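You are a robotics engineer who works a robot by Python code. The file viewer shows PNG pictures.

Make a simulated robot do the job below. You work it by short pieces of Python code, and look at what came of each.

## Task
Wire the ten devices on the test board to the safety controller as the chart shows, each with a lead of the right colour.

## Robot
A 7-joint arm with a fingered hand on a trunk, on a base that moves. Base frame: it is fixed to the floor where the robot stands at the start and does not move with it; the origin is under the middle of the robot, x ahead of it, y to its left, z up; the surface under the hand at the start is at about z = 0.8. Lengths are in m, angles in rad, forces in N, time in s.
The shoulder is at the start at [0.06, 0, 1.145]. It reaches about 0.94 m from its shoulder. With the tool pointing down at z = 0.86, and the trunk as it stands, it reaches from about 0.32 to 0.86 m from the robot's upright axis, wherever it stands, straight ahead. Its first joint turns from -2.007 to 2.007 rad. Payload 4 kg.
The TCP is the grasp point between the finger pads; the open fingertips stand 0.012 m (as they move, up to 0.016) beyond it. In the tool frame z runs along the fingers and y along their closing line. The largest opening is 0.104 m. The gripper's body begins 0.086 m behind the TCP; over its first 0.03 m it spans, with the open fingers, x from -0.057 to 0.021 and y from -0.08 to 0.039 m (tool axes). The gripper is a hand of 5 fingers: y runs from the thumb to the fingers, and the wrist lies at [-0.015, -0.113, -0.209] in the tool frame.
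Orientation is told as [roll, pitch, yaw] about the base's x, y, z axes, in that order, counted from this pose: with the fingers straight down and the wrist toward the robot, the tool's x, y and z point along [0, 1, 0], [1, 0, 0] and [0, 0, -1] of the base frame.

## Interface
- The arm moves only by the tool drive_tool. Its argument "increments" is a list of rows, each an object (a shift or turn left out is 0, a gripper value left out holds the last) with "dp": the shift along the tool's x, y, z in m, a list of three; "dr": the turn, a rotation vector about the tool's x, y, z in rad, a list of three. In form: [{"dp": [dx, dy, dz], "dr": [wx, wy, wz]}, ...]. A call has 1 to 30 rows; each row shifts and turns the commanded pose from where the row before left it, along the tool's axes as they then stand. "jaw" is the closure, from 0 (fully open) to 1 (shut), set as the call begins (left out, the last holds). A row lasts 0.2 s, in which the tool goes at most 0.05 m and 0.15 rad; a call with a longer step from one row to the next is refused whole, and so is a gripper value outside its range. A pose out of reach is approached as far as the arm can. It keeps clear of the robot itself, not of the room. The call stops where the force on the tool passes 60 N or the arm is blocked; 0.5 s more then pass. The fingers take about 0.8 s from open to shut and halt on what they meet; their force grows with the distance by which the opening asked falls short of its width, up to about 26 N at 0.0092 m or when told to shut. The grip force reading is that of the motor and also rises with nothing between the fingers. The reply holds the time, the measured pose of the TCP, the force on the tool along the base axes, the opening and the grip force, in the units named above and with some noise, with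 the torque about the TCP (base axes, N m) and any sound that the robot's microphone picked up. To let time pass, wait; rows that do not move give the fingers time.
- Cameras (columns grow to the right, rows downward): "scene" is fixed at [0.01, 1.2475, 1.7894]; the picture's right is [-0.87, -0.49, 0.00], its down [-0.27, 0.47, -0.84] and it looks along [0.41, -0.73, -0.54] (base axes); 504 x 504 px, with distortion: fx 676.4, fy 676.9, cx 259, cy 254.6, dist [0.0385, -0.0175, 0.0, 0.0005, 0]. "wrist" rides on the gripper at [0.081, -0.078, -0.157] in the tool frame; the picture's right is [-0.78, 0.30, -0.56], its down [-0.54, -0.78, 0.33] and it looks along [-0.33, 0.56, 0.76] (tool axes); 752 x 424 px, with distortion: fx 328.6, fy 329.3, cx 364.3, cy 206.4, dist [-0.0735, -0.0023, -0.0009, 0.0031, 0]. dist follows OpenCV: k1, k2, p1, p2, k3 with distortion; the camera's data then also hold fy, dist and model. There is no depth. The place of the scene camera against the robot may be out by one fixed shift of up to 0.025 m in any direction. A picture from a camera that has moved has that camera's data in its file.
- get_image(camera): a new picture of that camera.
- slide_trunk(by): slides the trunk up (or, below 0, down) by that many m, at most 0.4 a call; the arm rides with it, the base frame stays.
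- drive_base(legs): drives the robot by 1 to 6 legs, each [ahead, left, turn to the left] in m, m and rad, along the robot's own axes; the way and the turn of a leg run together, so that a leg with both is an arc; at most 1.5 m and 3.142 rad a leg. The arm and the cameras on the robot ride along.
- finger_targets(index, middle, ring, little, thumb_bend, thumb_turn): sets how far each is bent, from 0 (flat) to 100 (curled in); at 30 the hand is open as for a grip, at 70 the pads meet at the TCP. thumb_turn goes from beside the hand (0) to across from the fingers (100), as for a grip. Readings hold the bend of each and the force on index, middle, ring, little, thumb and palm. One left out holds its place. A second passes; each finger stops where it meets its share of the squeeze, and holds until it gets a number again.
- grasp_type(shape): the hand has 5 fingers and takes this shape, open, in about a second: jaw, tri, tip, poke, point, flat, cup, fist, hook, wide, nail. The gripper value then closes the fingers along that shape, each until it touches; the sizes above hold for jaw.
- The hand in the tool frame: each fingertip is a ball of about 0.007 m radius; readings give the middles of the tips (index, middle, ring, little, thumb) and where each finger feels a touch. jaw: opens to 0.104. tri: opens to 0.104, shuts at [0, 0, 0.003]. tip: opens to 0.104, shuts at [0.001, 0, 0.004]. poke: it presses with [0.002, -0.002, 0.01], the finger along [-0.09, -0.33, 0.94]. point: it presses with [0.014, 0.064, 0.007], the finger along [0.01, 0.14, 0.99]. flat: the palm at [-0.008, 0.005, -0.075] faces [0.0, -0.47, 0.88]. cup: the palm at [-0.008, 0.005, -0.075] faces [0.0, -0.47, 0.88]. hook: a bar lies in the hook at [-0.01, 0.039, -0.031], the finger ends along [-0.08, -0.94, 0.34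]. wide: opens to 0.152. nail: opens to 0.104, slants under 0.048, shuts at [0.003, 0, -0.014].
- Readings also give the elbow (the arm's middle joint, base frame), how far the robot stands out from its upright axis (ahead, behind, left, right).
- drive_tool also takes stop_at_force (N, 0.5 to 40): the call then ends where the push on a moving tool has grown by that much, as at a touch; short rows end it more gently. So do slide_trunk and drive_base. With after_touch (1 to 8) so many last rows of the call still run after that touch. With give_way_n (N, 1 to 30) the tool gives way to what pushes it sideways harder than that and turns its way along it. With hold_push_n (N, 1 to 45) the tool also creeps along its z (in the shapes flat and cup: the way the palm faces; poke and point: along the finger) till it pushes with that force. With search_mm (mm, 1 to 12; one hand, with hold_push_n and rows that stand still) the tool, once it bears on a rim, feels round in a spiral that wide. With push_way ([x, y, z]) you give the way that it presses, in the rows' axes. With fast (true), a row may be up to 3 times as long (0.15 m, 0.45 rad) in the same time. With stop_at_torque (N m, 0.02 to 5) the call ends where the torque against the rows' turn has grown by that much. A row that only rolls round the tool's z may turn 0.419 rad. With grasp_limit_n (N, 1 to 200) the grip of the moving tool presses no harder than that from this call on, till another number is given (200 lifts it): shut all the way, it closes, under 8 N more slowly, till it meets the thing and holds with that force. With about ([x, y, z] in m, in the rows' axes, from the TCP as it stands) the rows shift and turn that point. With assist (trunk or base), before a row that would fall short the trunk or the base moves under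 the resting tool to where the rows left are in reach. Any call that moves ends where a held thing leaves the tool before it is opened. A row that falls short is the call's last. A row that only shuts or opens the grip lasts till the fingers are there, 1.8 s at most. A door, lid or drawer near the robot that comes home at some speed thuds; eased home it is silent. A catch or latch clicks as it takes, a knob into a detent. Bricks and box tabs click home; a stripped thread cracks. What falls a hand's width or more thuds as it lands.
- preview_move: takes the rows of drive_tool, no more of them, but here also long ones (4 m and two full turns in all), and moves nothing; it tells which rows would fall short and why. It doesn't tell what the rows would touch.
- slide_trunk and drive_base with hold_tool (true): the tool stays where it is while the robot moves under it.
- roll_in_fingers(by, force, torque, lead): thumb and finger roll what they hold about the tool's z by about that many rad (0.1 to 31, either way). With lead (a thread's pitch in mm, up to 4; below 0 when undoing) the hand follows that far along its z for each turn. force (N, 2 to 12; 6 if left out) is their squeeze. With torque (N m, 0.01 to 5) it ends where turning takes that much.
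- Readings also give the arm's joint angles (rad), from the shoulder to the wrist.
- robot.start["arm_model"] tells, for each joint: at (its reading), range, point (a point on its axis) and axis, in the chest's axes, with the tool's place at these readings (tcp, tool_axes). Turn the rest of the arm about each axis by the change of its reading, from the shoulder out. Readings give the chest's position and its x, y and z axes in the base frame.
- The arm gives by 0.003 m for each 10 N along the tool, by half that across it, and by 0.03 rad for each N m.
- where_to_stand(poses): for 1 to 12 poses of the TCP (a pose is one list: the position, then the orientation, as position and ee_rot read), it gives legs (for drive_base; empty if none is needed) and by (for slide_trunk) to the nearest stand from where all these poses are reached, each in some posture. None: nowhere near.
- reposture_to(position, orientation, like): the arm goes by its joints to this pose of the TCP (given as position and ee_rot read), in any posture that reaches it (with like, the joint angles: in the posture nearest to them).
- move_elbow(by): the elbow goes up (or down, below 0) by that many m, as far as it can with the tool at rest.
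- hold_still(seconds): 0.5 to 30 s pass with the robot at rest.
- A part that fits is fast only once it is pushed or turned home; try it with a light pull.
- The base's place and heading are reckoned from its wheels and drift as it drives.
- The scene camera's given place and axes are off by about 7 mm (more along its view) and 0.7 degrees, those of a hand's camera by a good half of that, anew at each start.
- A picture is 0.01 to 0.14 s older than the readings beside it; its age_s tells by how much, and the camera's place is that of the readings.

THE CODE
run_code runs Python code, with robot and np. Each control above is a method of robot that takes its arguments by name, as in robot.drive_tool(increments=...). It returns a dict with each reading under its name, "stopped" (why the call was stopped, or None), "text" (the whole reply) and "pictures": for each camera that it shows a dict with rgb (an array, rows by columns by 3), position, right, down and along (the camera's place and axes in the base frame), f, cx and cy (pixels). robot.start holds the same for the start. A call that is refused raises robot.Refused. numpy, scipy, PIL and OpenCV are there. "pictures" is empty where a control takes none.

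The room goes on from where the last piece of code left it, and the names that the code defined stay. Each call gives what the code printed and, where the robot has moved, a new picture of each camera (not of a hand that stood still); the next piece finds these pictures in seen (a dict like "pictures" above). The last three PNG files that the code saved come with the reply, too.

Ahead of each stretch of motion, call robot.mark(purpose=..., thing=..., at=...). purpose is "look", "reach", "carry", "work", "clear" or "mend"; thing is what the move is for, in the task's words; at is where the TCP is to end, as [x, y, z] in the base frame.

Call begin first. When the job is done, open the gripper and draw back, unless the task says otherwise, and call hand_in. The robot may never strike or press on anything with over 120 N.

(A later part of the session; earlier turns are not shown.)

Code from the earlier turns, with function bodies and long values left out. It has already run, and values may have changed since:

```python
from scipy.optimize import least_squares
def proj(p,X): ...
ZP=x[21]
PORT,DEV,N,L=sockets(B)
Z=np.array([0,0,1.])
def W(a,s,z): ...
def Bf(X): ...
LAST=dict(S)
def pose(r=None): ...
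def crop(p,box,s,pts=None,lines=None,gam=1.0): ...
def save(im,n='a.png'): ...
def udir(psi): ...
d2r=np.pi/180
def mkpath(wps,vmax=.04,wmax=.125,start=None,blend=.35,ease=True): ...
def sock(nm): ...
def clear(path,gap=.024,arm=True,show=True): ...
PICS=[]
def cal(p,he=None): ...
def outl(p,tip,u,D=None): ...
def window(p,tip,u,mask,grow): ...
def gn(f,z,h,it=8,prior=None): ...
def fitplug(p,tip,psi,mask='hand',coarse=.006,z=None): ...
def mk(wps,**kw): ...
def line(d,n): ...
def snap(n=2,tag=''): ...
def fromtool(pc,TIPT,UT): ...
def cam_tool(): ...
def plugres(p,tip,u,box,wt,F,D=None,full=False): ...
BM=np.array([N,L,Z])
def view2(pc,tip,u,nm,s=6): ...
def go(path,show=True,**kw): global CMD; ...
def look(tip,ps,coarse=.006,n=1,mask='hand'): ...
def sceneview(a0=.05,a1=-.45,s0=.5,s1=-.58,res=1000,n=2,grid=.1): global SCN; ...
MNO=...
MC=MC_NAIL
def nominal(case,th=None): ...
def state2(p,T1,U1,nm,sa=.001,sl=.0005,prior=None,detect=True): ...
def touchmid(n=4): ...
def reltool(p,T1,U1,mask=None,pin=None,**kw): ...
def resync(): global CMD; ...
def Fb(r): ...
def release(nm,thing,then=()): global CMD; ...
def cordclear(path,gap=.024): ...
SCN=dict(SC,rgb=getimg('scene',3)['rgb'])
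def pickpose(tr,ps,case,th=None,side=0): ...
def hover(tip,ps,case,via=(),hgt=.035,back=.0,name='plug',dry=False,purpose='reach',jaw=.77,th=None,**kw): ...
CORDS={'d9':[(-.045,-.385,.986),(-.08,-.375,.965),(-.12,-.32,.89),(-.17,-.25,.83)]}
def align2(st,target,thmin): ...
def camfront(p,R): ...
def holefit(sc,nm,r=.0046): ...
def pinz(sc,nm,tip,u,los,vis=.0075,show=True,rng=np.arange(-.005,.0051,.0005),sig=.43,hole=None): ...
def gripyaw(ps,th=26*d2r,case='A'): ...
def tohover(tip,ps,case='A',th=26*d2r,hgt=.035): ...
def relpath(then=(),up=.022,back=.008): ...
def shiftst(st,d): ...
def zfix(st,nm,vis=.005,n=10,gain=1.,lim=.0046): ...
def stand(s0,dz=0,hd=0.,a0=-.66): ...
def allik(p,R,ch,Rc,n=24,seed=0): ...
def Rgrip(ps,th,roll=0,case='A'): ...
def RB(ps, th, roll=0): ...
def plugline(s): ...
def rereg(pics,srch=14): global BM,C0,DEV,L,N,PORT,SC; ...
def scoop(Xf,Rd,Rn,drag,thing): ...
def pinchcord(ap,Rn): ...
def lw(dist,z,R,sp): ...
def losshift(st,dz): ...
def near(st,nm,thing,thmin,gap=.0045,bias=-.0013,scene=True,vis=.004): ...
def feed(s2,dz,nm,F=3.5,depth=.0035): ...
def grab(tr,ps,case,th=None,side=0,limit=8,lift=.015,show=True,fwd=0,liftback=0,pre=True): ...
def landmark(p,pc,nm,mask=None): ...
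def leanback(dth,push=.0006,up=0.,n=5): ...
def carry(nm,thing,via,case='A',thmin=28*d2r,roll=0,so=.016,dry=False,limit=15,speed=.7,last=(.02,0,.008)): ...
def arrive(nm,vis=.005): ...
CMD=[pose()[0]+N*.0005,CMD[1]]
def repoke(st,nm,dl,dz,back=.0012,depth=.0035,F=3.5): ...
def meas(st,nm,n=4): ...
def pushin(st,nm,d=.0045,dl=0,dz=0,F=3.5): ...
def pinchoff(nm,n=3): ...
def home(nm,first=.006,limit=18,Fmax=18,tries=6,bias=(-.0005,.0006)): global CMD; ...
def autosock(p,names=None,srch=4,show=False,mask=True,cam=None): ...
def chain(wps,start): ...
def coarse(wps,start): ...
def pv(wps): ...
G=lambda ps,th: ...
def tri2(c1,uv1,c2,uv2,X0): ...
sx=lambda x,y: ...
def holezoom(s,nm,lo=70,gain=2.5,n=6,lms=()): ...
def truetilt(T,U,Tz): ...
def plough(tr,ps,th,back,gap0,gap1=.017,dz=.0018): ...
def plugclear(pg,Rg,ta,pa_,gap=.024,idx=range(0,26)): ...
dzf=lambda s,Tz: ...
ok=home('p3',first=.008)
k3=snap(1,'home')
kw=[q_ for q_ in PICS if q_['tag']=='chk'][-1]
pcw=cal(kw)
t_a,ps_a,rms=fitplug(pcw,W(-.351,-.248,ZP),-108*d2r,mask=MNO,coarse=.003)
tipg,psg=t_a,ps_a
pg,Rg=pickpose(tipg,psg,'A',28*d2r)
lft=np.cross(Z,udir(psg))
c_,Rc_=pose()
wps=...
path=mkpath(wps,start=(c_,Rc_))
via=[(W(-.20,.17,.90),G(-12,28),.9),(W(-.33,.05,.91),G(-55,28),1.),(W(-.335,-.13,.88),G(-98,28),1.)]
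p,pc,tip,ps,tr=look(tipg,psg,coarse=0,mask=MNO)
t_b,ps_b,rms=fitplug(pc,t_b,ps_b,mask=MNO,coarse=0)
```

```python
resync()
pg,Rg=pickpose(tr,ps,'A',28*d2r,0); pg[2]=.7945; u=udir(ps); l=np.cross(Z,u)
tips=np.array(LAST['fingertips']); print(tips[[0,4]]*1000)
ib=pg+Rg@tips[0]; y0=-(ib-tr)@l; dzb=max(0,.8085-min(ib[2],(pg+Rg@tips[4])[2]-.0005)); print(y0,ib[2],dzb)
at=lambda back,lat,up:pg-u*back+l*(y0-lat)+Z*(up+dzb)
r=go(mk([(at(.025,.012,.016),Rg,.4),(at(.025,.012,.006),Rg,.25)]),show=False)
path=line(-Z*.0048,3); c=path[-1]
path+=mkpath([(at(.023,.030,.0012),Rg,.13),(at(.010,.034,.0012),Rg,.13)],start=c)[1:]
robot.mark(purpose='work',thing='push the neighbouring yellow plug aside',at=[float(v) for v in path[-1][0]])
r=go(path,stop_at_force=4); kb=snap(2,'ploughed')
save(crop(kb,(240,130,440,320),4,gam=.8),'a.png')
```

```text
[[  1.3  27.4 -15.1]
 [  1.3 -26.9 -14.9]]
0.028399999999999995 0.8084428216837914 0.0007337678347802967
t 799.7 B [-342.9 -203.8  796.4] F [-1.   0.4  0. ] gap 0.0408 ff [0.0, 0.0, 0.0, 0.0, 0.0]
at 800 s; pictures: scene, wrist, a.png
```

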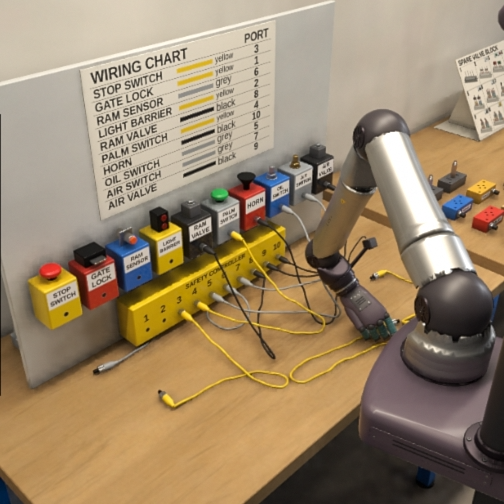

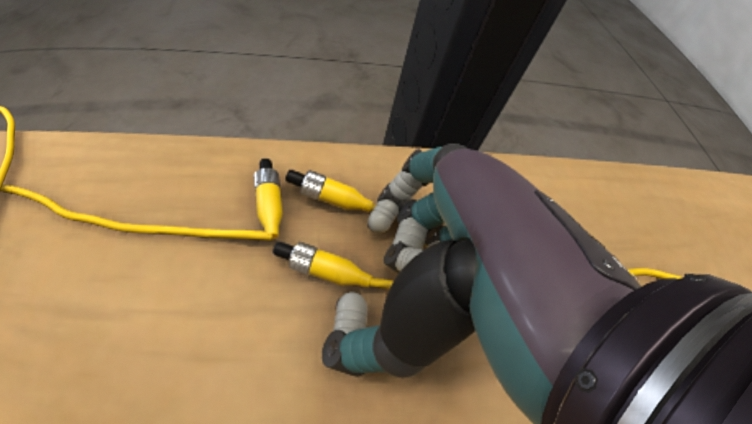

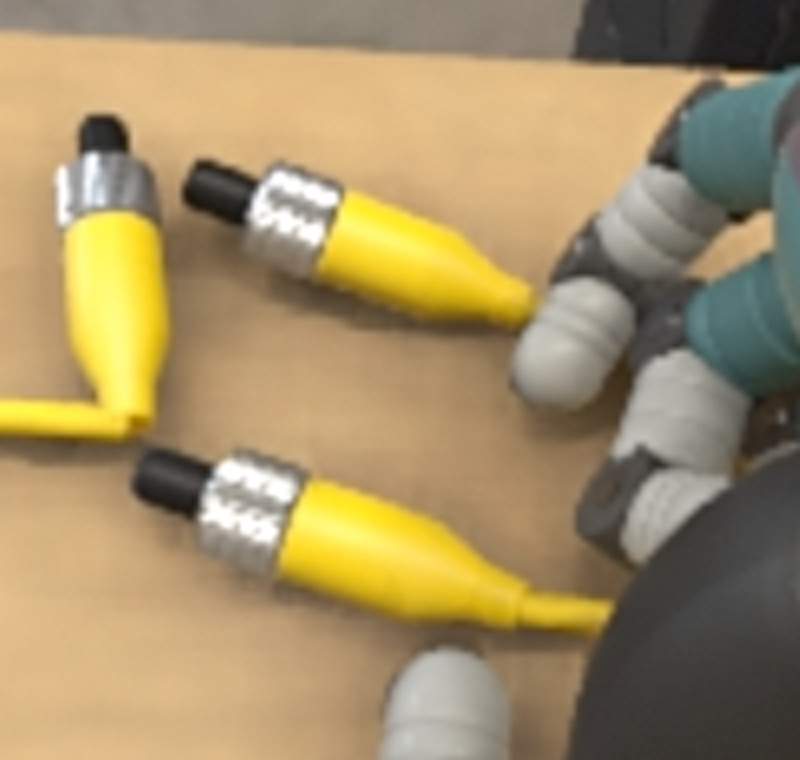

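```python
resync(); pc=cal(kb); tip,ps,rms=fitplug(pc,tr,ps,mask=MNO,coarse=.003); tr=tip; print(Bf(tr),ps/d2r,rms)
pg,Rg=pickpose(tr,ps,'A',28*d2r,0); pg[2]=.7945
robot.mark(purpose='reach',thing='yellow lead plug',at=[float(v) for v in pg])
r=go(mk([(CMD[0]+Z*.004+l*.003,CMD[1],.2),(pg+Z*.006,Rg,.18)]),jaw=.76)
T1,U1=grab(tr,ps,'A',th=28*d2r,liftback=.004)
if T1 is not None:
    print(T1*1000)
    via=[(-.345,-.17,.87,G(-100,28)),(-.34,-.03,.95,G(-65,28)),(-.27,.14,.96,G(-25,28)),(-.13,.2,.90,.97)]
    path=carry('p2','yellow lead plug to port 2',via=via,thmin=28.5*d2r,roll=0,last=(.018,.008,.012),dry=True)
```

```text
[-0.3504 -0.2472  0.8076] -110.81067738331029 10.731338070165213
t 801.1 B [-341.3 -218.   801.4] F [-0.5 -0.4  0.4] gap 0.0252 ff [0.0, 0.1, 0.0, 0.0, 0.1]  
t 803.5 B [-340.3 -216.9  796.1] F [-0.2  0.8  2. ] gap 0.0245 ff [0.0, 0.0, 0.1, 0.0, 0.0]  STOP stopped in row 3: the force on the tool changed by as much as was aske
   before [-1.   1.1  4. ] ball heights [809.3 810.3] err [0.  0.9 2. ]
t 805.2 B [-340.6 -216.8  796.2] F [-0.6  0.7  2.7] gap 0.0096 ff [6.6, 0.0, 0.0, 0.0, 6.9]  touch [(0, [2.8, 5.9, -12.3]), (4, [2.7, -7.7, -14.8])] 
      tips [  3.   10.8 -13.7   2.6 -13.8 -14.9]
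t 806.4 B [-338.5 -214.6  809.9] F [ 0.2 -1.4 -0.7] gap 0.0091 ff [8.8, 0.0, 0.1, 0.1, 8.9]  touch [(0, [4.3, 6.6, -13.7]), (4, [3.9, -7.5, -12.6])] 
      tips [  3.5  11.  -13.4   2.6 -13.8 -14.9]
in hand: pin [  4.6  -1.7 -12.2] yaw -4.8 tilt 24.9 rms 10.4
[36.2857 -4.6704  2.468 ]
rows 33 near(d,row,sphere/52): {'ctrl': (0.019, 33, 0), 'dev': (-0.0, 33, 50), 'knobs': (0.025, 33, 50), 'table': (0.015, 0, 7), 'p3': (0.002, 33, 9)} ik 0.0 q [-0.06  1.17  0.22  1.34  1.89 -1.08 -0.03]
   cords {'p3': (0.009, 33, 16)}
preview: every row is in reach
fingertips at the last pose, as now bent (base frame): [[0.715, 0.325, 0.843], [0.689, 0.348, 0.877], [0.673, 0.357, 0.874], [0.661, 0.362, 0.872], [0.722, 0.349, 0.843]]
at 806 s; pictures: scene, wrist, g.png
```

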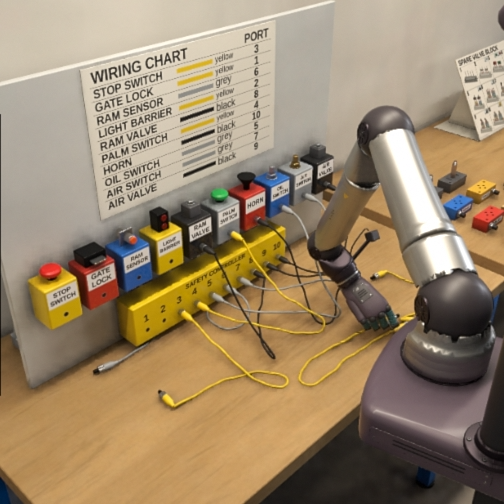

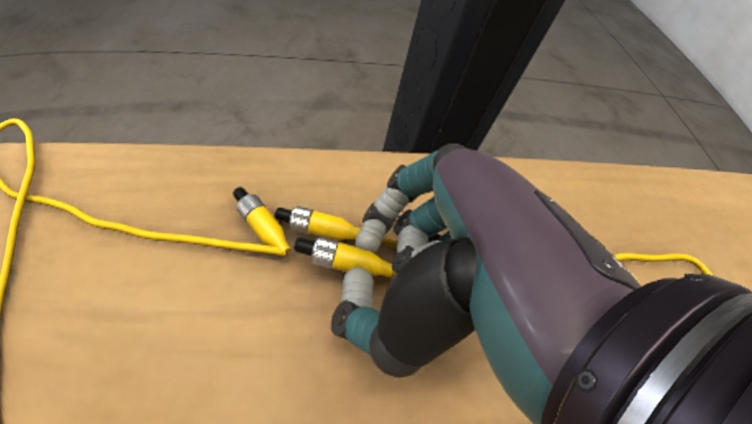

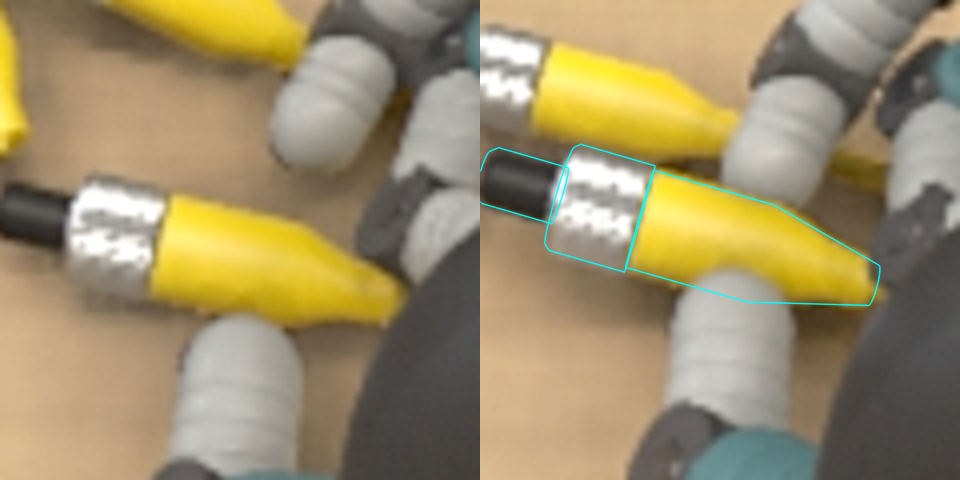

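```python
T1,U1=truetilt(T1,U1,.0045); print(T1*1000,U1)
via=[(-.335,-.19,.88,G(-103,28)),(-.325,-.05,.985,G(-68,28)),(-.255,.135,.975,G(-25,28)),(-.13,.2,.90,.97)]
r=carry('p2','yellow lead plug to port 2',via=via,thmin=28.5*d2r,roll=0,last=(.018,.008,.012))
st,s1=arrive('p2'); print(st['T']*1000)
```

```text
[35.7159 -3.736   4.5   ] [ 0.8811 -0.0583  0.4694]
rows 33 near(d,row,sphere/52): {'ctrl': (0.02, 33, 0), 'dev': (0.002, 33, 50), 'knobs': (0.025, 33, 50), 'table': (0.015, 0, 7), 'p3': (0.003, 33, 9)} ik 0.0 q [-0.06  1.16  0.22  1.36  1.88 -1.06 -0.03]
   cords {'p3': (0.009, 33, 16)}
t 814.3 B [-49.7 159.8 831.3] F [-0.1  0.2 -0.1] gap 0.0071 ff [13.0, 0.0, 0.0, 0.1, 13.7]  touch [(0, [5.5, 6.4, -11.1]), (4, [5.6, -8.0, -12.8])] 
      tips [  4.7   9.8 -12.5   6.  -13.1 -16.6]
in hand: pin [10.9 -0.4 -9.9] yaw -11.4 tilt -9.9 rms 12.3 | tip-socket [-17.4   5.3  21.1] dir [0.777 0.153 0.61 ] ['p1', 'p2'] cam off [-0.  -0.3  0.7]
scene: shift -5.0 tip-socket [-16.1   2.8  16.1] rms [1.7 1.7 1.7]
[ 44.6535  -7.3682 -15.7684]
at 814 s; pictures: scene, wrist, a.png
```

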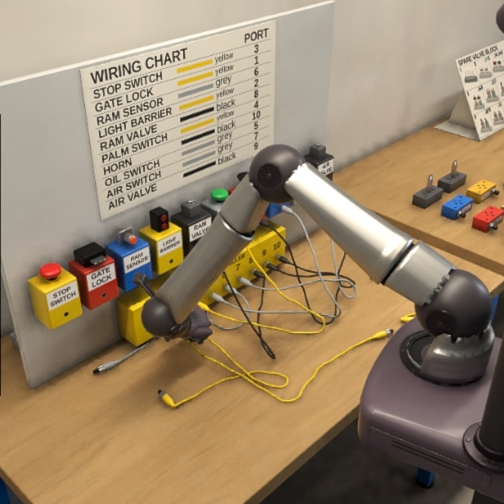

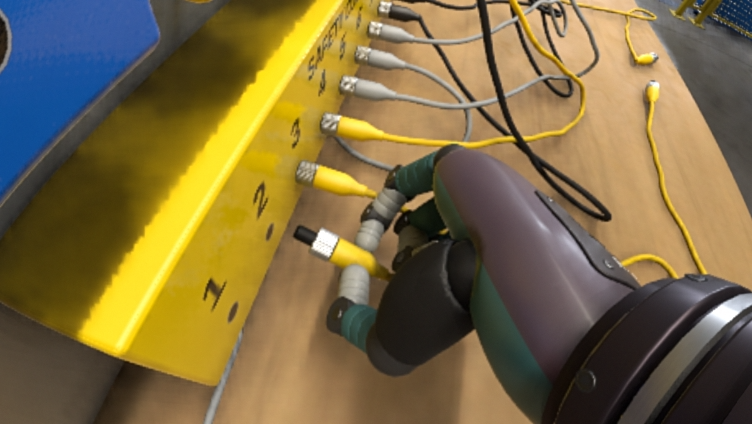

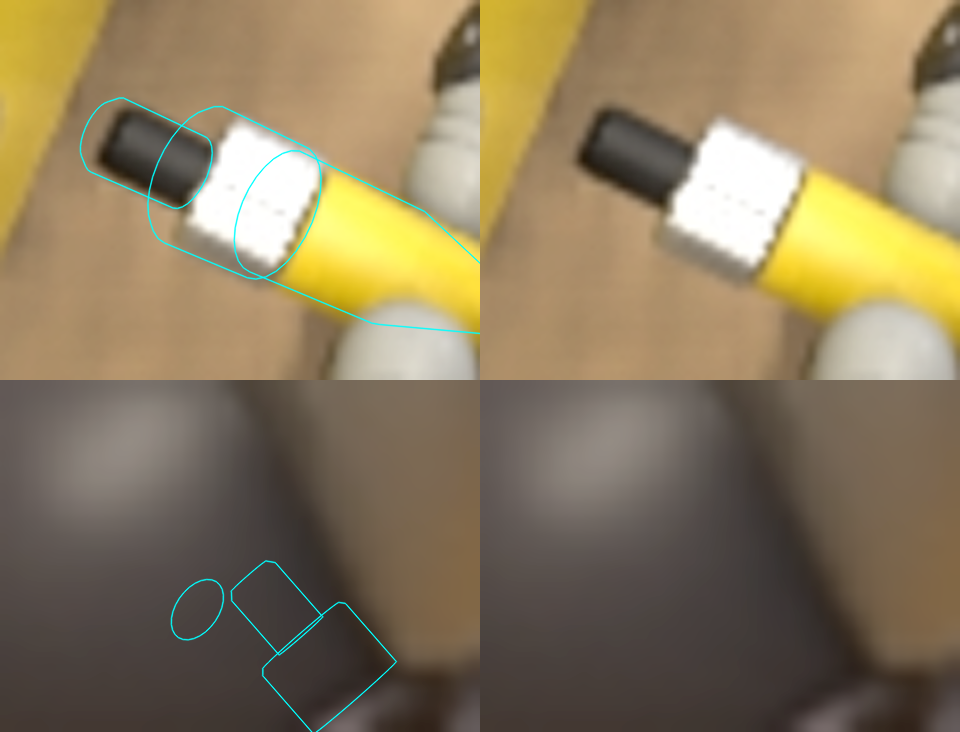

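```python
pk=snap(4,'pre'); ct_=dict(cam_tool(),rgb=pk['rgb'])
tm=touchmid(1); print(tm*1000,LAST['touch'])
def ray(c,uv):
    o=least_squares(lambda v:proj(c,c['position']+c['along']*.18+c['right']*v[0]+c['down']*v[1])[0]-uv,[0,0],x_scale=.001); d_=c['along']*.18+c['right']*o.x[0]+c['down']*o.x[1]; return d_/np.linalg.norm(d_)
def scan(pk,uv_tip,uv_back,tm,Ls=.037,tilts=range(8,36,3)):
    """for each assumed tilt: plug through the pinch point's depth, fit in the picture plane only"""
    ct_=dict(cam_tool(),rgb=pk['rgb']); c=ct_['position']; r1=ray(ct_,np.array(uv_tip)); r2=ray(ct_,np.array(uv_back)); out=[]
    P=c+r2*((tm-c)@r2)
    for tl in tilts:
        f=lambda t:np.arctan2(*((c+r1*t-P)[[2,0]]))-tl*d2r
        from scipy.optimize import brentq
        t=brentq(f,.14,.22); Tt=c+r1*t; U=(Tt-P)/np.linalg.norm(Tt-P)
        e1=np.cross(r1,U); e1/=np.linalg.norm(e1); e2=np.cross(e1,r1)
        def m(v):
            u=U+e1*v[2]; return Tt+e1*v[0]+e2*v[1],u/np.linalg.norm(u)
        v=np.zeros(3); box,wt,F=window(ct_,Tt,U,MC,5)
        v,rms=gn(lambda v:plugres(ct_,*m(v),box,wt,F),v,[.0002,.0002,.01],it=12); t_,u_=m(v)
        print(tl,(t_*1000).round(1),'yaw',round(u_[1]/d2r,1),'len',round(np.linalg.norm(t_-P)*1000,1),'rms',round(rms,2)); out.append((tl,t_,u_,rms))
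    return out
sc_=scan(pk,[295.5,231.5],[360,261],tm)
save(crop(pk,(280,200,420,320),7,gam=.9),'a.png')
```

```text
[  5.55  -0.8  -11.95] [[0.0055, 0.0064, -0.0111], None, None, None, [0.0056, -0.008, -0.0128]]
8 [42.7 -2.9 -7.4] yaw -1.9 len 39.6 rms 12.9
11 [41.9 -1.9 -5.5] yaw -0.4 len 39.1 rms 13.05
14 [41.1 -1.  -3.7] yaw 1.0 len 38.7 rms 13.2
17 [40.2 -0.1 -1.9] yaw 2.5 len 38.3 rms 13.42
20 [39.1  0.9 -0.1] yaw 3.9 len 37.9 rms 13.85
23 [38.1  1.8  1.8] yaw 5.2 len 37.7 rms 14.13
26 [37.1  2.8  3.6] yaw 6.8 len 37.6 rms 14.43
29 [36.   3.8  5.6] yaw 8.1 len 37.7 rms 14.71
32 [34.7  4.8  7.5] yaw 9.5 len 37.7 rms 14.98
35 [33.2  6.2  9.3] yaw 11.4 len 37.8 rms 15.06
at 814 s; pictures: a.png
```

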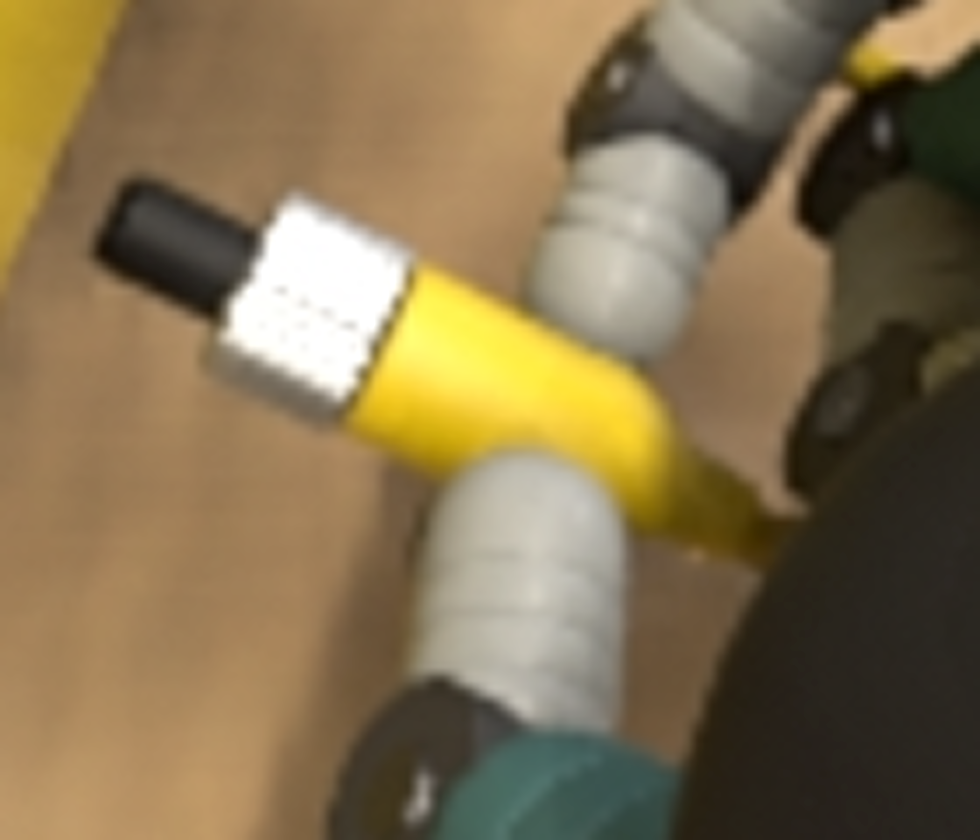

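```python
tl,T1,U1,_=[o for o in sc_ if o[0]==17][0]
def mkst(pk,T,U,nm,prior=None,detect=True):
    s=state2(pk,T,U,nm,prior=prior,detect=detect); tip,u=fromtool(s['pc'],T,U); s.update(T=T,U=U,tip=tip,u=u)
    print('   using tip-socket',((Bf(tip)-Bf(sock(nm)))*1000).round(1),(BM@u).round(3)); return s
st=mkst(pk,T1,U1,'p2')
for th in (23,24,25,26):
    p_,R_,u_=align2(st,sock('p2')+N*.0108,th*d2r); print(th,round(camfront(p_,R_)*1000,1)); clear([(p_,R_)],.011,arm=False)
p_,R_,u_=align2(st,sock('p2')-N*.008,25*d2r)
robot.mark(purpose='work',thing='yellow lead plug into port 2',at=[float(v) for v in p_+N*.019])
r=go(mk([(p_,R_,.25)]))
pk=snap(4,'near'); sc_=scan(pk,proj(cam_tool(),T1)[0],proj(cam_tool(),T1-U1*.038)[0],touchmid(1),tilts=(17,))
s2=mkst(pk,sc_[0][1],sc_[0][2],'p2',prior=st['off']); s3=zfix(s2,'p2',vis=.005)
save(np.concatenate([view2(s2['pc'],s2['tip'],s2['u'],'p2',5),zfix.im],0),'a.png')
```

```text
in hand: pin [ 10.8  -0.7 -10.2] yaw -10.9 tilt -9.2 rms 12.1 | tip-socket [-17.3   5.2  21.2] dir [0.785 0.145 0.603] ['p1', 'p2'] cam off [-0.  -0.3  0.7]
   using tip-socket [-15.1  -2.2   6.8] [ 0.972 -0.1    0.214]
23 0.7
rows 0 near(d,row,sphere/52): {'ctrl': (0.022, 0, 0), 'dev': (-0.005, 0, 50), 'knobs': (0.023, 0, 50), 'p3': (0.0, 0, 16)} ik 0 q [ 0.05  1.15  0.4   1.46  1.72 -1.16  0.08]
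24 -2.1
rows 0 near(d,row,sphere/52): {'ctrl': (0.022, 0, 0), 'dev': (-0.002, 0, 50), 'knobs': (0.026, 0, 50), 'p3': (-0.0, 0, 16)} ik 0 q [ 0.05  1.15  0.4   1.46  1.72 -1.16  0.08]
25 -4.9
rows 0 near(d,row,sphere/52): {'ctrl': (0.022, 0, 0), 'dev': (0.001, 0, 50), 'knobs': (0.028, 0, 50), 'p3': (-0.001, 0, 16)} ik 0 q [ 0.05  1.15  0.4   1.46  1.72 -1.16  0.08]
26 -7.7
rows 0 near(d,row,sphere/52): {'ctrl': (0.022, 0, 0), 'dev': (0.004, 0, 50), 'p3': (-0.001, 0, 16)} ik 0 q [ 0.05  1.15  0.4   1.46  1.72 -1.16  0.08]
t 816.0 B [-44.1 157.7 826.4] F [ 0.5  0.  -0.2] gap 0.0071 ff [12.4, 0.0, 0.0, 0.0, 13.4]  touch [(0, [5.2, 6.2, -11.1]), (4, [4.5, -8.4, -14.6])] 
17 [39.6 -1.1 -1.5] yaw 1.7 len 37.5 rms 14.56
in hand: pin [12.3 -0.9 -9.3] yaw -15.1 tilt -17.9 rms 12.4 | tip-socket [-12.2   9.2  18.1] dir [0.699 0.298 0.65 ] ['p1', 'p2'] cam off [ 0.7 -0.6  0. ]
   using tip-socket [-8.6  0.  -0.4] [0.992 0.009 0.125]
scene: shift -5.0 tip-socket [-7.5 -2.3 -5.4] rms [0.8 0.8 0.9]
at 816 s; pictures: scene, wrist, a.png
```

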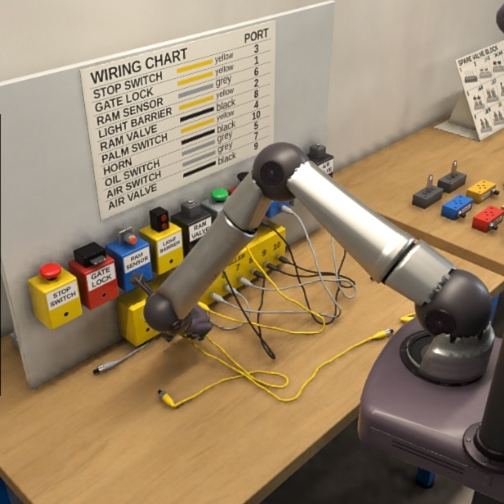

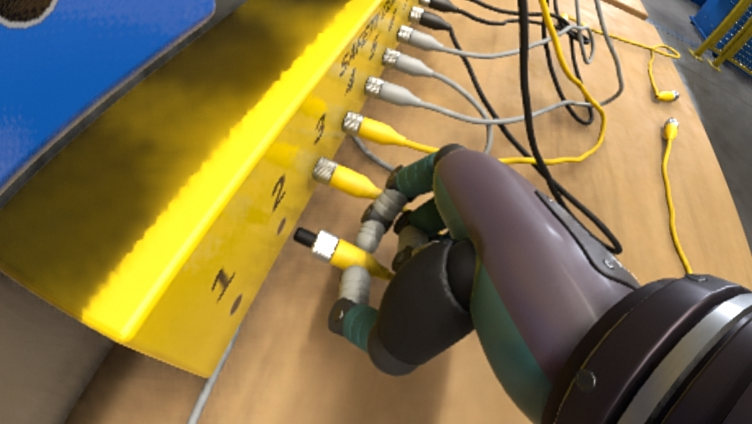

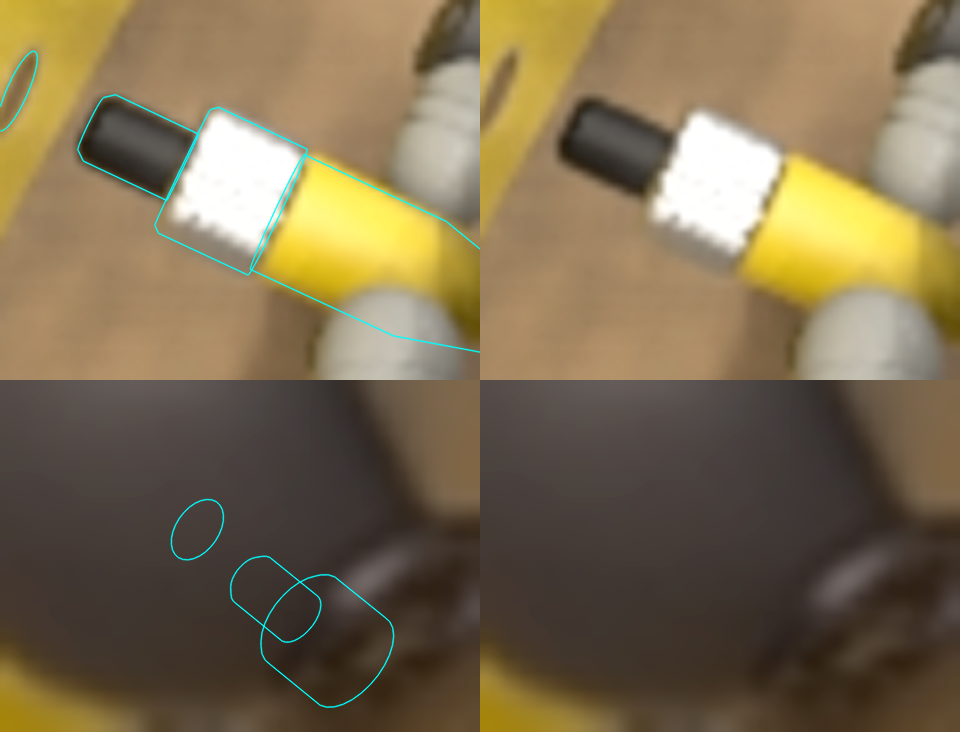

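```python
from scipy.ndimage import map_coordinates
def bow(pk,T,U,show=False):
    c=dict(cam_tool(),rgb=pk['rgb']); X=T-U*.0205; q0=proj(c,X)[0]; q1=proj(c,X-U*.005)[0]; e=(q1-q0); pxmm=np.linalg.norm(e)/5; e/=np.linalg.norm(e); n=np.array([-e[1],e[0]])
    im=pk['rgb'].astype(float); ch=(im[...,0]+im[...,1])/2-im[...,2]
    ws=np.arange(-5,5.01,.5)*pxmm; xs=np.arange(-7,7.01,.1); out=[]
    for w in ws:
        P=q0+n*w+e*xs[:,None]; pr=map_coordinates(ch,[P[:,1],P[:,0]],order=3)
        hi=pr[-25:].mean(); lo=pr[:25].mean(); k=np.where(pr<(hi+lo)/2)[0][-1]; k=min(k,len(xs)-2)
        out.append(xs[k]+.1*((hi+lo)/2-pr[k])/(pr[k+1]-pr[k]))
    out=np.array(out)/pxmm; w=ws/pxmm; A=np.c_[np.ones_like(w),w,np.sqrt(6.6**2-w**2)]; co=np.linalg.lstsq(A,out,rcond=None)[0]
    v=c['position']-X; v/=np.linalg.norm(v)
    return round(np.arcsin(np.clip(co[2],-1,1))/d2r,1),round(np.arcsin(v@U)/d2r,1),round(float(np.std(out-A@co)),3)
ids=[q_['id'] for q_ in PICS if q_['tag'] in('near','pre','hole','lift')][-24:]
for i in ids:
    q_=PICS[i]; im=q_['rgb'][255:262,345:352].reshape(-1,3).mean(0)
    if im[0]-im[2]<80: continue
    Tn,Un=nominal('A',28*d2r); Tz={}
    t0,u0,rms=reltool(q_,Tn+[.001,-.002,0],Un,sa=.003,pin=np.array([.003,-.001,-.0137])) if i<pk['id']-3 else (s2['T'],s2['U'],0)
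    row=[]
    for z in (0,3):
        Tt,Ut=truetilt(t0,u0,z/1000); row.append((z,round(np.arctan2(Ut[2],Ut[0])/d2r,1),bow(q_,Tt,Ut)))
    print(i,q_['tag'],Bf(q_['tcp']).round(3),(t0*1000).round(1),row)
print('now',bow(pk,s2['T'],s2['U']),np.arctan2(s2['U'][2],s2['U'][0])/d2r)
```

```text
182 lift [-0.237  0.021  0.815] [ 37.3  -7.8 -16.5] [(0, np.float64(26.6), (np.float64(46.6), np.float64(-3.1), 1.301)), (3, np.float64(32.0), (np.float64(22.8), np.float64(-9.3), 1.232))]
186 lift [-0.212  0.433  0.809] [33.4 -2.5  2. ] [(0, np.float64(23.7), (np.float64(-4.1), np.float64(0.4), 0.069)), (3, np.float64(28.8), (np.float64(-3.8), np.float64(-5.5), 0.068))]
187 pre [-0.047  0.068  0.831] [33.3 -3.2  2.2] [(0, np.float64(23.9), (np.float64(-8.5), np.float64(0.9), 0.047)), (3, np.float64(29.1), (np.float64(-7.8), np.float64(-5.0), 0.046))]
188 near [-0.036  0.068  0.831] [32.6 -2.9  3.1] [(0, np.float64(24.2), (np.float64(-9.8), np.float64(0.9), 0.047)), (3, np.float64(29.5), (np.float64(-9.5), np.float64(-5.0), 0.046))]
196 lift [-0.183  0.42   0.81 ] [35.3 -4.8  0.9] [(0, np.float64(22.4), (np.float64(-7.5), np.float64(2.0), 0.052)), (3, np.float64(27.4), (np.float64(-6.2), np.float64(-3.6), 0.049))]
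197 pre [-0.045 -0.044  0.973] [34.7 -3.1  3.1] [(0, np.float64(22.9), (np.float64(-9.9), np.float64(1.5), 0.053)), (3, np.float64(27.9), (np.float64(-9.3), np.float64(-4.1), 0.052))]
198 pre [-0.045 -0.044  0.973] [34.6 -3.1  3.2] [(0, np.float64(22.9), (np.float64(-9.6), np.float64(1.5), 0.052)), (3, np.float64(27.9), (np.float64(-9.0), np.float64(-4.1), 0.051))]
199 near [-0.039 -0.046  0.971] [35.1 -3.7  2.3] [(0, np.float64(22.6), (np.float64(-9.0), np.float64(1.7), 0.059)), (3, np.float64(27.5), (np.float64(-8.1), np.float64(-3.8), 0.056))]
200 hole [-0.039 -0.046  0.971] [35.  -3.6  2.5] [(0, np.float64(22.6), (np.float64(-9.0), np.float64(1.7), 0.058)), (3, np.float64(27.5), (np.float64(-8.2), np.float64(-3.9), 0.055))]
228 lift [-0.232  0.253  0.807] [35.6 -3.7  0.3] [(0, np.float64(22.5), (np.float64(-1.7), np.float64(1.1), 0.058)), (3, np.float64(27.4), (np.float64(-1.0), np.float64(-4.4), 0.055))]
229 pre [-0.049  0.114  0.831] [35.6 -4.3  0.1] [(0, np.float64(22.8), (np.float64(-7.9), np.float64(1.4), 0.039)), (3, np.float64(27.8), (np.float64(-6.7), np.float64(-4.1), 0.035))]
230 near [-0.037  0.114  0.83 ] [34.2 -3.   3. ] [(0, np.float64(23.4), (np.float64(-10.1), np.float64(1.3), 0.045)), (3, np.float64(28.4), (np.float64(-9.4), np.float64(-4.4), 0.043))]
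239 lift [-0.34  -0.215  0.81 ] [39.6 -1.1 -1.5] [(0, np.float64(19.8), (np.float64(-1.6), np.float64(-0.4), 0.066)), (3, np.float64(24.3), (np.float64(1.2), np.float64(-5.5), 0.098))]
240 pre [-0.049  0.16   0.83 ] [39.6 -1.1 -1.5] [(0, np.float64(19.8), (np.float64(-0.9), np.float64(-0.4), 0.031)), (3, np.float64(24.3), (np.float64(-0.5), np.float64(-5.5), 0.021))]
241 pre [-0.049  0.16   0.83 ] [39.6 -1.1 -1.5] [(0, np.float64(19.8), (np.float64(-0.6), np.float64(-0.4), 0.03)), (3, np.float64(24.3), (np.float64(-0.2), np.float64(-5.5), 0.02))]
242 near [-0.045  0.158  0.827] [39.6 -1.1 -1.5] [(0, np.float64(19.8), (np.float64(-0.7), np.float64(-0.4), 0.023)), (3, np.float64(24.3), (np.float64(-0.3), np.float64(-5.5), 0.023))]
now (np.float64(-1.0), np.float64(2.1), 0.023) 17.52561606053981
at 816 s; pictures: none, as the robot has not moved
```

```python
r,v=feed(s2,dzf(s2,0.3),'p2',F=3)
```

```text
tip-socket [-8.2 -0.8 -2.1]
t 817.7 B [-33.4 158.3 827.7] F [-2.4 -1.7 -0.8] gap 0.0071 ff [14.2, 0.0, 0.0, 0.0, 13.3]  touch [(0, [5.5, 6.5, -11.5]), (4, [2.7, -8.1, -13.1])] 
rigid [ 3.2  0.3 -0. ]
depth 1.4  side 0.6  yaw 21.6 pitch 46.7 rms 12.4
at 818 s; pictures: scene, wrist, a.png
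```

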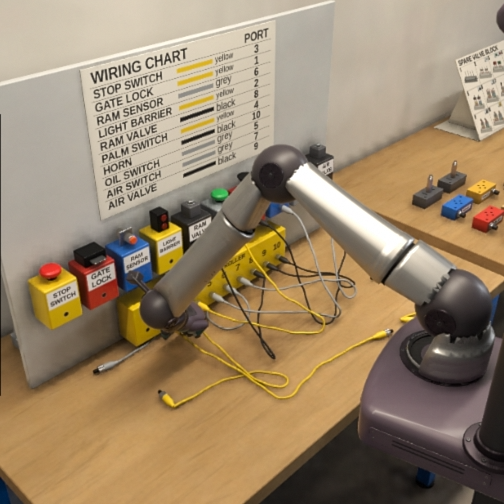

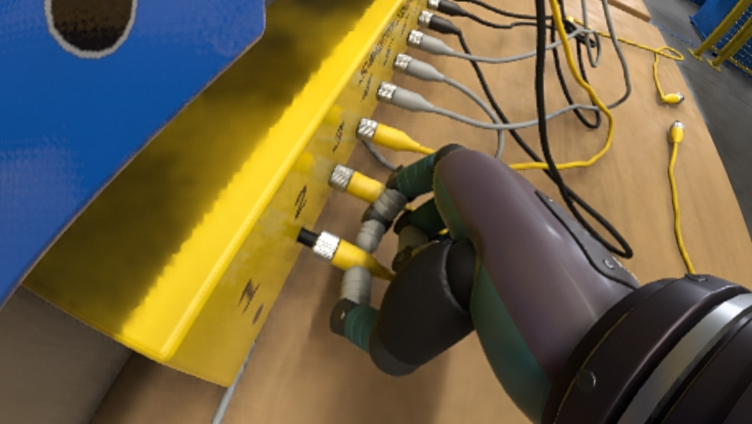

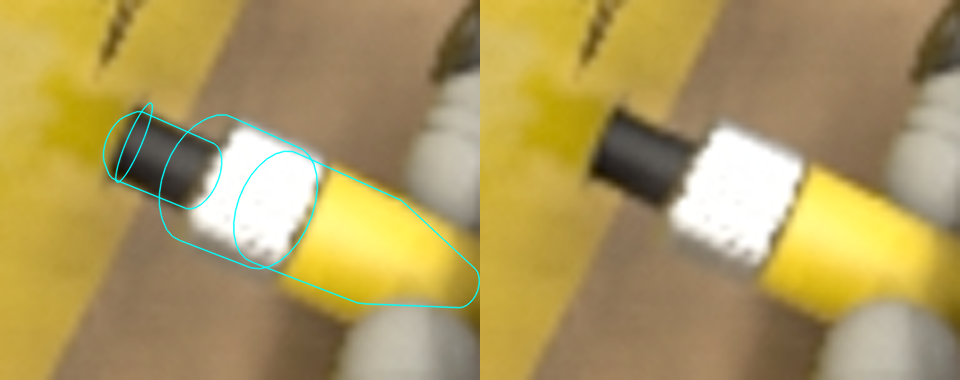

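```python
r=leanback(1.5*d2r,push=.002,up=.0015,n=3)
ok=home('p2',first=.007,bias=(-.0005,.0003)); print(ok)
k3=snap(1,'home'); save(crop(k3,(280,160,420,300),6,gam=.8),'a.png')
save(sceneview(0.05,-.46,.45,-.55,res=1050,n=4,grid=.1),'top.png')
```

```text
lean 25.000000000000004 -> 26.49857298610509
t 818.6 B [-33.1 158.9 829. ] F [-2.5 -1.4 -1. ] gap 0.0071 ff [14.4, 0.0, 0.0, 0.0, 13.4]  touch [(0, [4.7, 5.4, -9.8]), (4, [3.2, -8.0, -12.8])] 
   off by [-3.3 -0.3 -1.4] mm 0.006 rad q [0.073, 1.159, 0.401, 1.433, 1.686, -1.119, -0.049]
  pinch-socket [-32.9  -0.8  -1.5]
  push t 820.1 pinch [-32.4  -0.3  -2.1] F [-12.1  -2.8  -0.9] ff [20.6, 0.0] 16.1 x 0.0029 0.0017 cam -11.1  
  push t 821.0 pinch [-30.5   0.3   0.5] F [-14.2  -3.5  -0.6] ff [21.2, 0.0] 16.0 x 0.0035 0.001 cam -9.6  
  push t 821.9 pinch [-27.2  -2.2   0.5] F [-15.5  -2.4   0.2] ff [18.9, 0.1] 17.0 x 0.004 0.0 cam -7.7  
  push t 822.8 pinch [-27.    0.4   1.2] F [-16.7  -3.2   0.6] ff [19.8, 0.0] 17.4 x 0.004 0.0 cam -6.5  
False
at 823 s; pictures: scene, wrist, a.png, top.png
```

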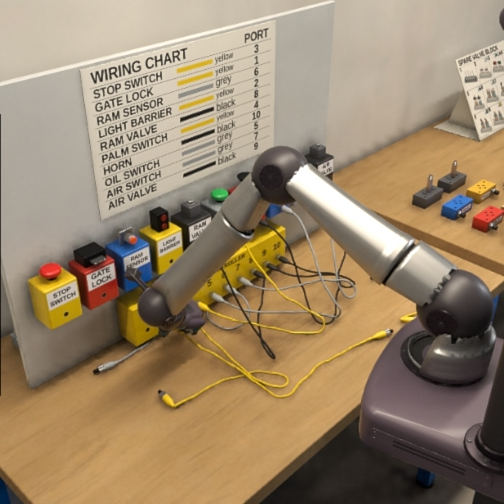

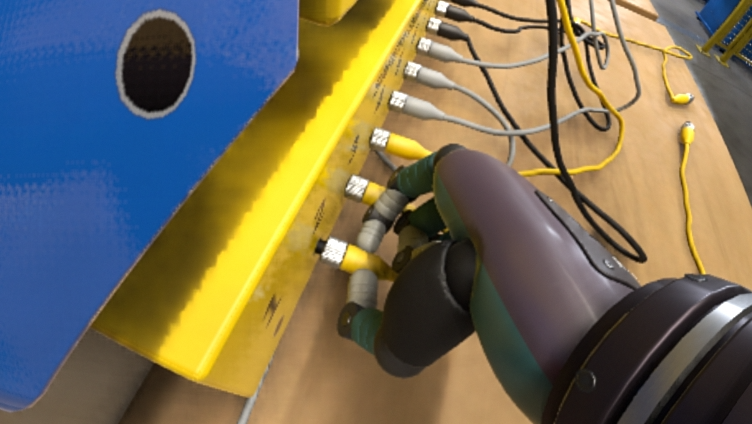

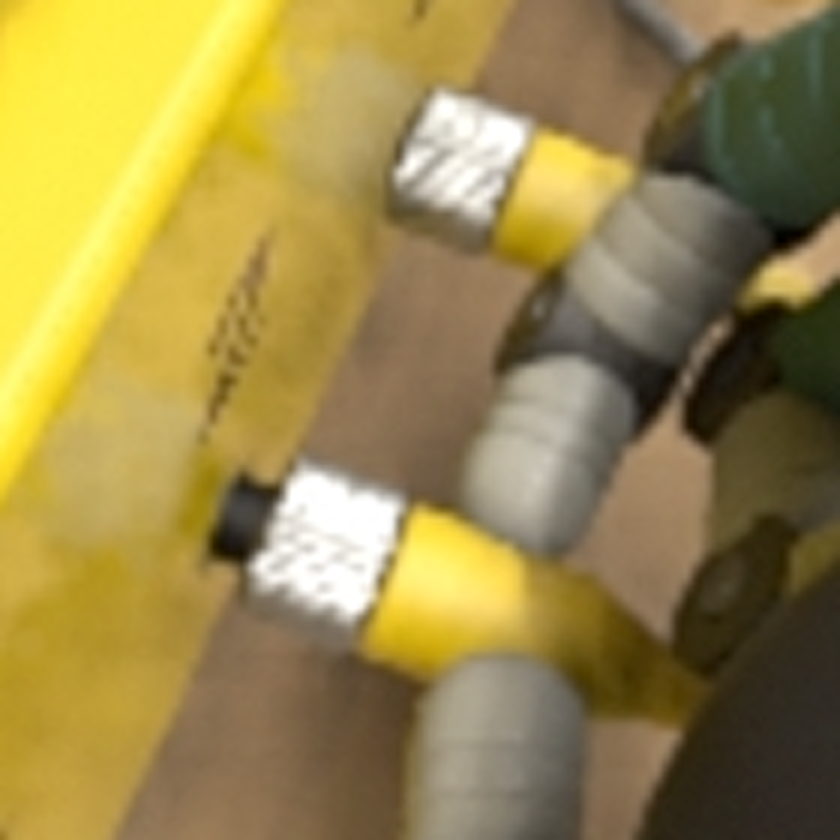

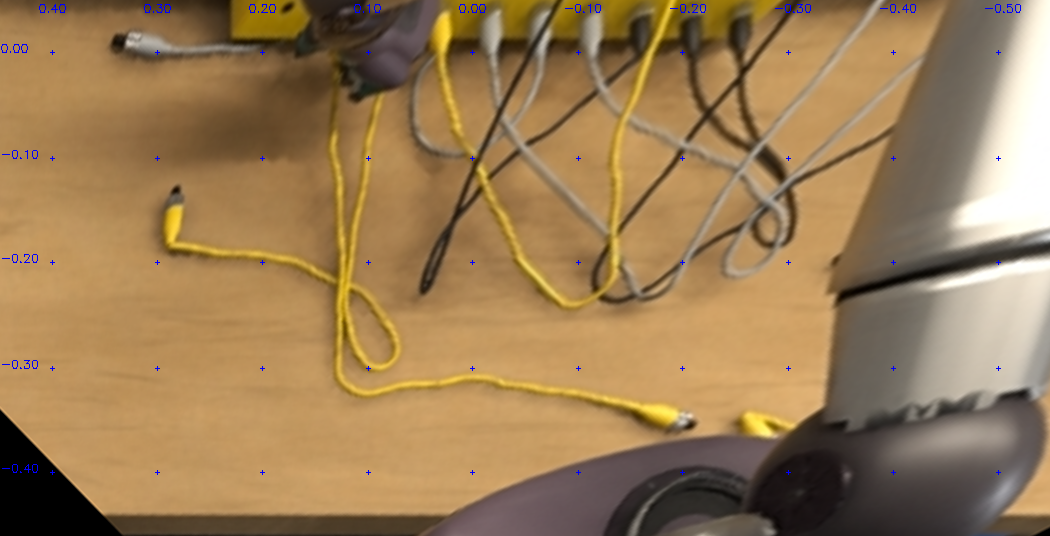

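```python
k3=snap(6,'jam'); print('touch mid',(Bf(k3['tcp']+k3['Rt']@touchmid(3))-Bf(sock('p2')))*1000, touchmid(3)*1000)
c=CMD[0].copy()
r=go([tuple(CMD)]+[(c+d_,CMD[1]) for d_ in (Z*.001-L*.0004,Z*.002-L*.0008+N*.0008,Z*.002-L*.0008+N*.002,Z*.002-L*.0008+N*.002,Z*.002-L*.0008+N*.002)],grasp_limit_n=18)
k3,e=pinchoff('p2'); save(crop(k3,(280,160,420,300),6,gam=.8),'a.png'); print(camfront(*pose()))
```

```text
touch mid [-26.2128   0.2509  -1.487 ] [  1.5333  -1.0833 -12.2833]
t 823.9 B [-19.5 158.6 832.8] F [-13.8  -1.6  -0.4] gap 0.008 ff [18.7, 0.1, 0.0, 0.0, 17.1]  touch [(0, [4.8, 5.4, -10.4]), (4, [2.3, -8.2, -13.1])] 
   > heard: snap
   off by [-6.1 -0.7 -1.9] mm 0.007 rad q [0.077, 1.173, 0.405, 1.381, 1.698, -1.127, -0.096]
pinch-socket [-22.8  -0.4   3. ] CMD-pose [5.6 0.8 1.2]
-0.002906484014754975
at 824 s; pictures: scene, wrist, a.png
```

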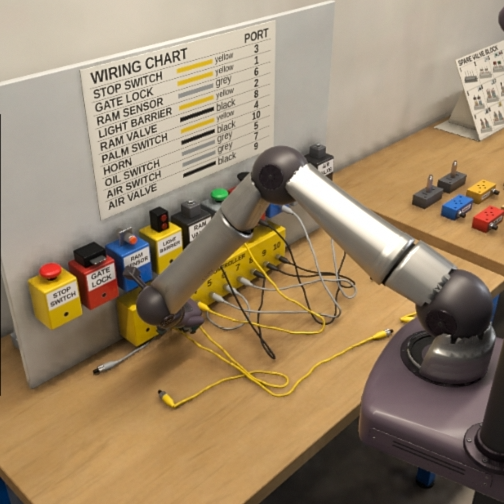

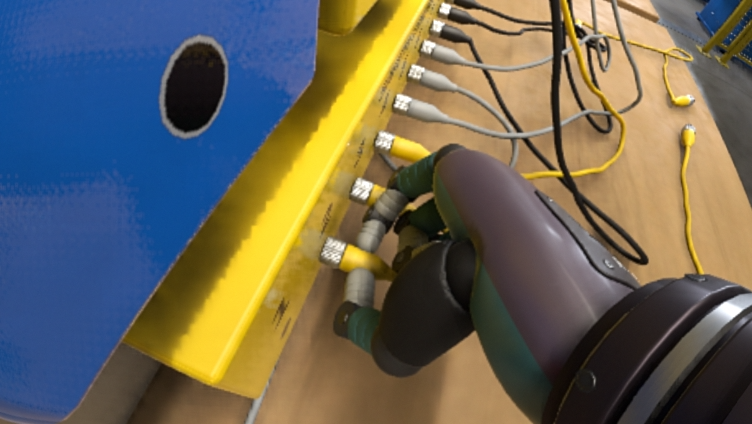

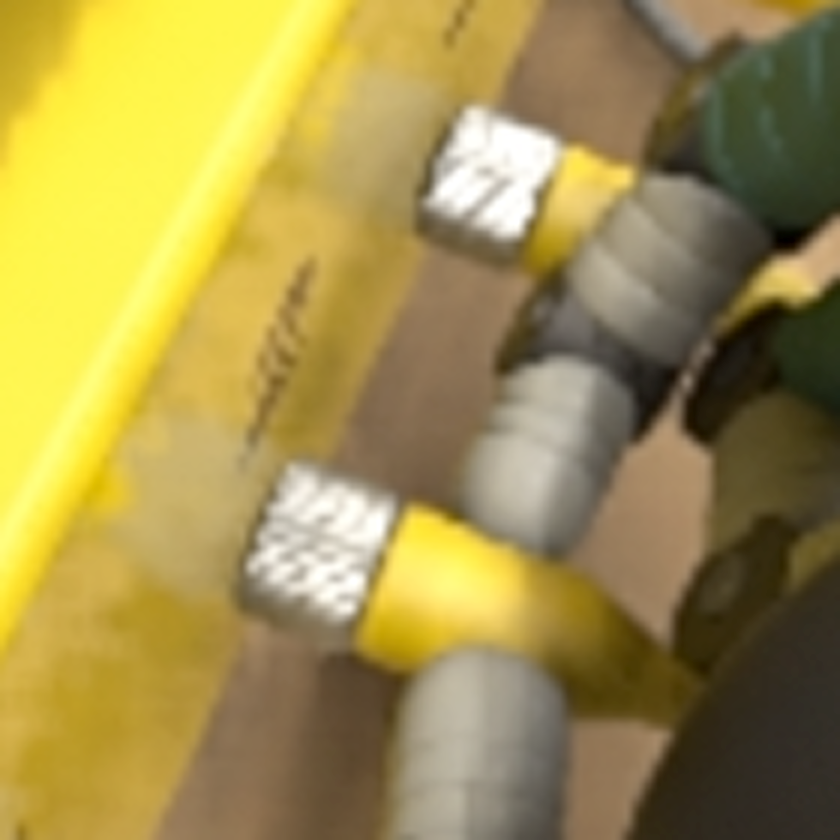

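```python
def home(nm,first=.006,limit=18,Fmax=18,tries=6,bias=(-.0003,.0002)):
    """push along the socket, keeping the pinch on its axis, till the snap"""
    global CMD
    def off():
        k=snap(5,'jam'); tm=touchmid(3); tips=np.array(LAST['fingertips']); tp=(tips[0]+tips[4])/2
        P=tp if tm is None else np.array([tp[0],(tp[1]+tm[1])/2,tm[2]+(tp[0]-tm[0])*.5])
        return Bf(k['tcp']+k['Rt']@P)-Bf(sock(nm))
    e=off(); print('  pinch-socket',(e*1000).round(1))
    d=N*first-L*np.clip((e[1]-bias[0])*.6,-.002,.002)-Z*np.clip((e[2]-bias[1])*.7,-.002,.002); n=max(2,int(round(first/.0015)))
    for k in range(tries):
        r=go(line(d,n)+[(CMD[0]+d,CMD[1])]*2,grasp_limit_n=limit,show=False); F=Fb(r); e=off()
        print('  push t',r['t'],'pinch',(e*1000).round(1),'F',F.round(1),'ff',r['finger forces'][:2],r['finger forces'][4],'x',r['fingertips'][0][0],r['fingertips'][4][0],'cam',round(camfront(*pose())*1000,1),r['stopped'] or '', 'SNAP' if 'snap' in r['text'] else '')
        if 'snap' in r['text']: return True
        if r['stopped'] or r['finger_gap']<.003 or (k>=2 and F[0]<-Fmax+2): return False
        adv=np.clip((Fmax+F[0])*.0006,0,.005)
        d=N*adv-L*np.clip((e[1]-bias[0])*.9,-.0025,.0025)-Z*np.clip((e[2]-bias[1])*.9,-.0025,.0025); n=max(2,int(round(adv/.0015)))
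    return False
CORDS['p2']=[(-0.045,0.16,0.845),(-0.12,0.145,0.825),(-0.22,0.125,0.812),(-0.32,0.12,0.805)]
sceneview(n=4)
tipg,psg,rms=fitplug(SCN,W(-.352,-.213,ZP),-100*d2r,mask=None,coarse=.006); print(Bf(tipg),psg/d2r,rms)
r=release('p2','yellow lead plug in port 2',then=[(W(-.065,.178,.872),CMD[1],.6)])
via=[(W(-.20,.19,.90),G(-12,27),.9),(W(-.33,.06,.91),G(-55,26),1.),(W(-.345,-.10,.88),G(-92,26),1.)]
hover(tipg,psg,'A',via=via,th=26*d2r,jaw=.77,name='yellow lead, second plug'); print(LAST['joint angles'])
p,pc,tip,ps,tr=look(tipg,psg,coarse=.003,mask=MNO); print(Bf(tr))
save(crop(pc,(260,160,460,330),4,None,outl(pc,tip,udir(ps)),.8),'a.png')
```

```text
[-0.3581 -0.2056  0.8076] -110.77071839713194 6.378574373354804
  unloaded F [-2.3 -0.1  1.7]
t 827.7 B [-65.2 178.8 871.9] F [-1.  -0.1  0.4] gap 0.0254 ff [0.0, 0.0, 0.0, 0.0, 0.0]  
rows 21 near(d,row,sphere/52): {} ik 0.0 q [ 0.73  1.01  0.1   1.74  2.64 -1.16  0.52]
   cords {}
t 833.1 B [-348.5 -176.   827.3] F [-0.   0.1  0.1] gap 0.0246 ff [0.0, 0.0, 0.0, 0.0, 0.0]  
[0.805, 1.018, 0.202, 1.738, 2.552, -1.19, 0.586]
plug [-0.3594 -0.2057  0.8076] -108.1 9.9
[-0.3594 -0.2057  0.8076]
at 833 s; pictures: scene, wrist, a.png
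```

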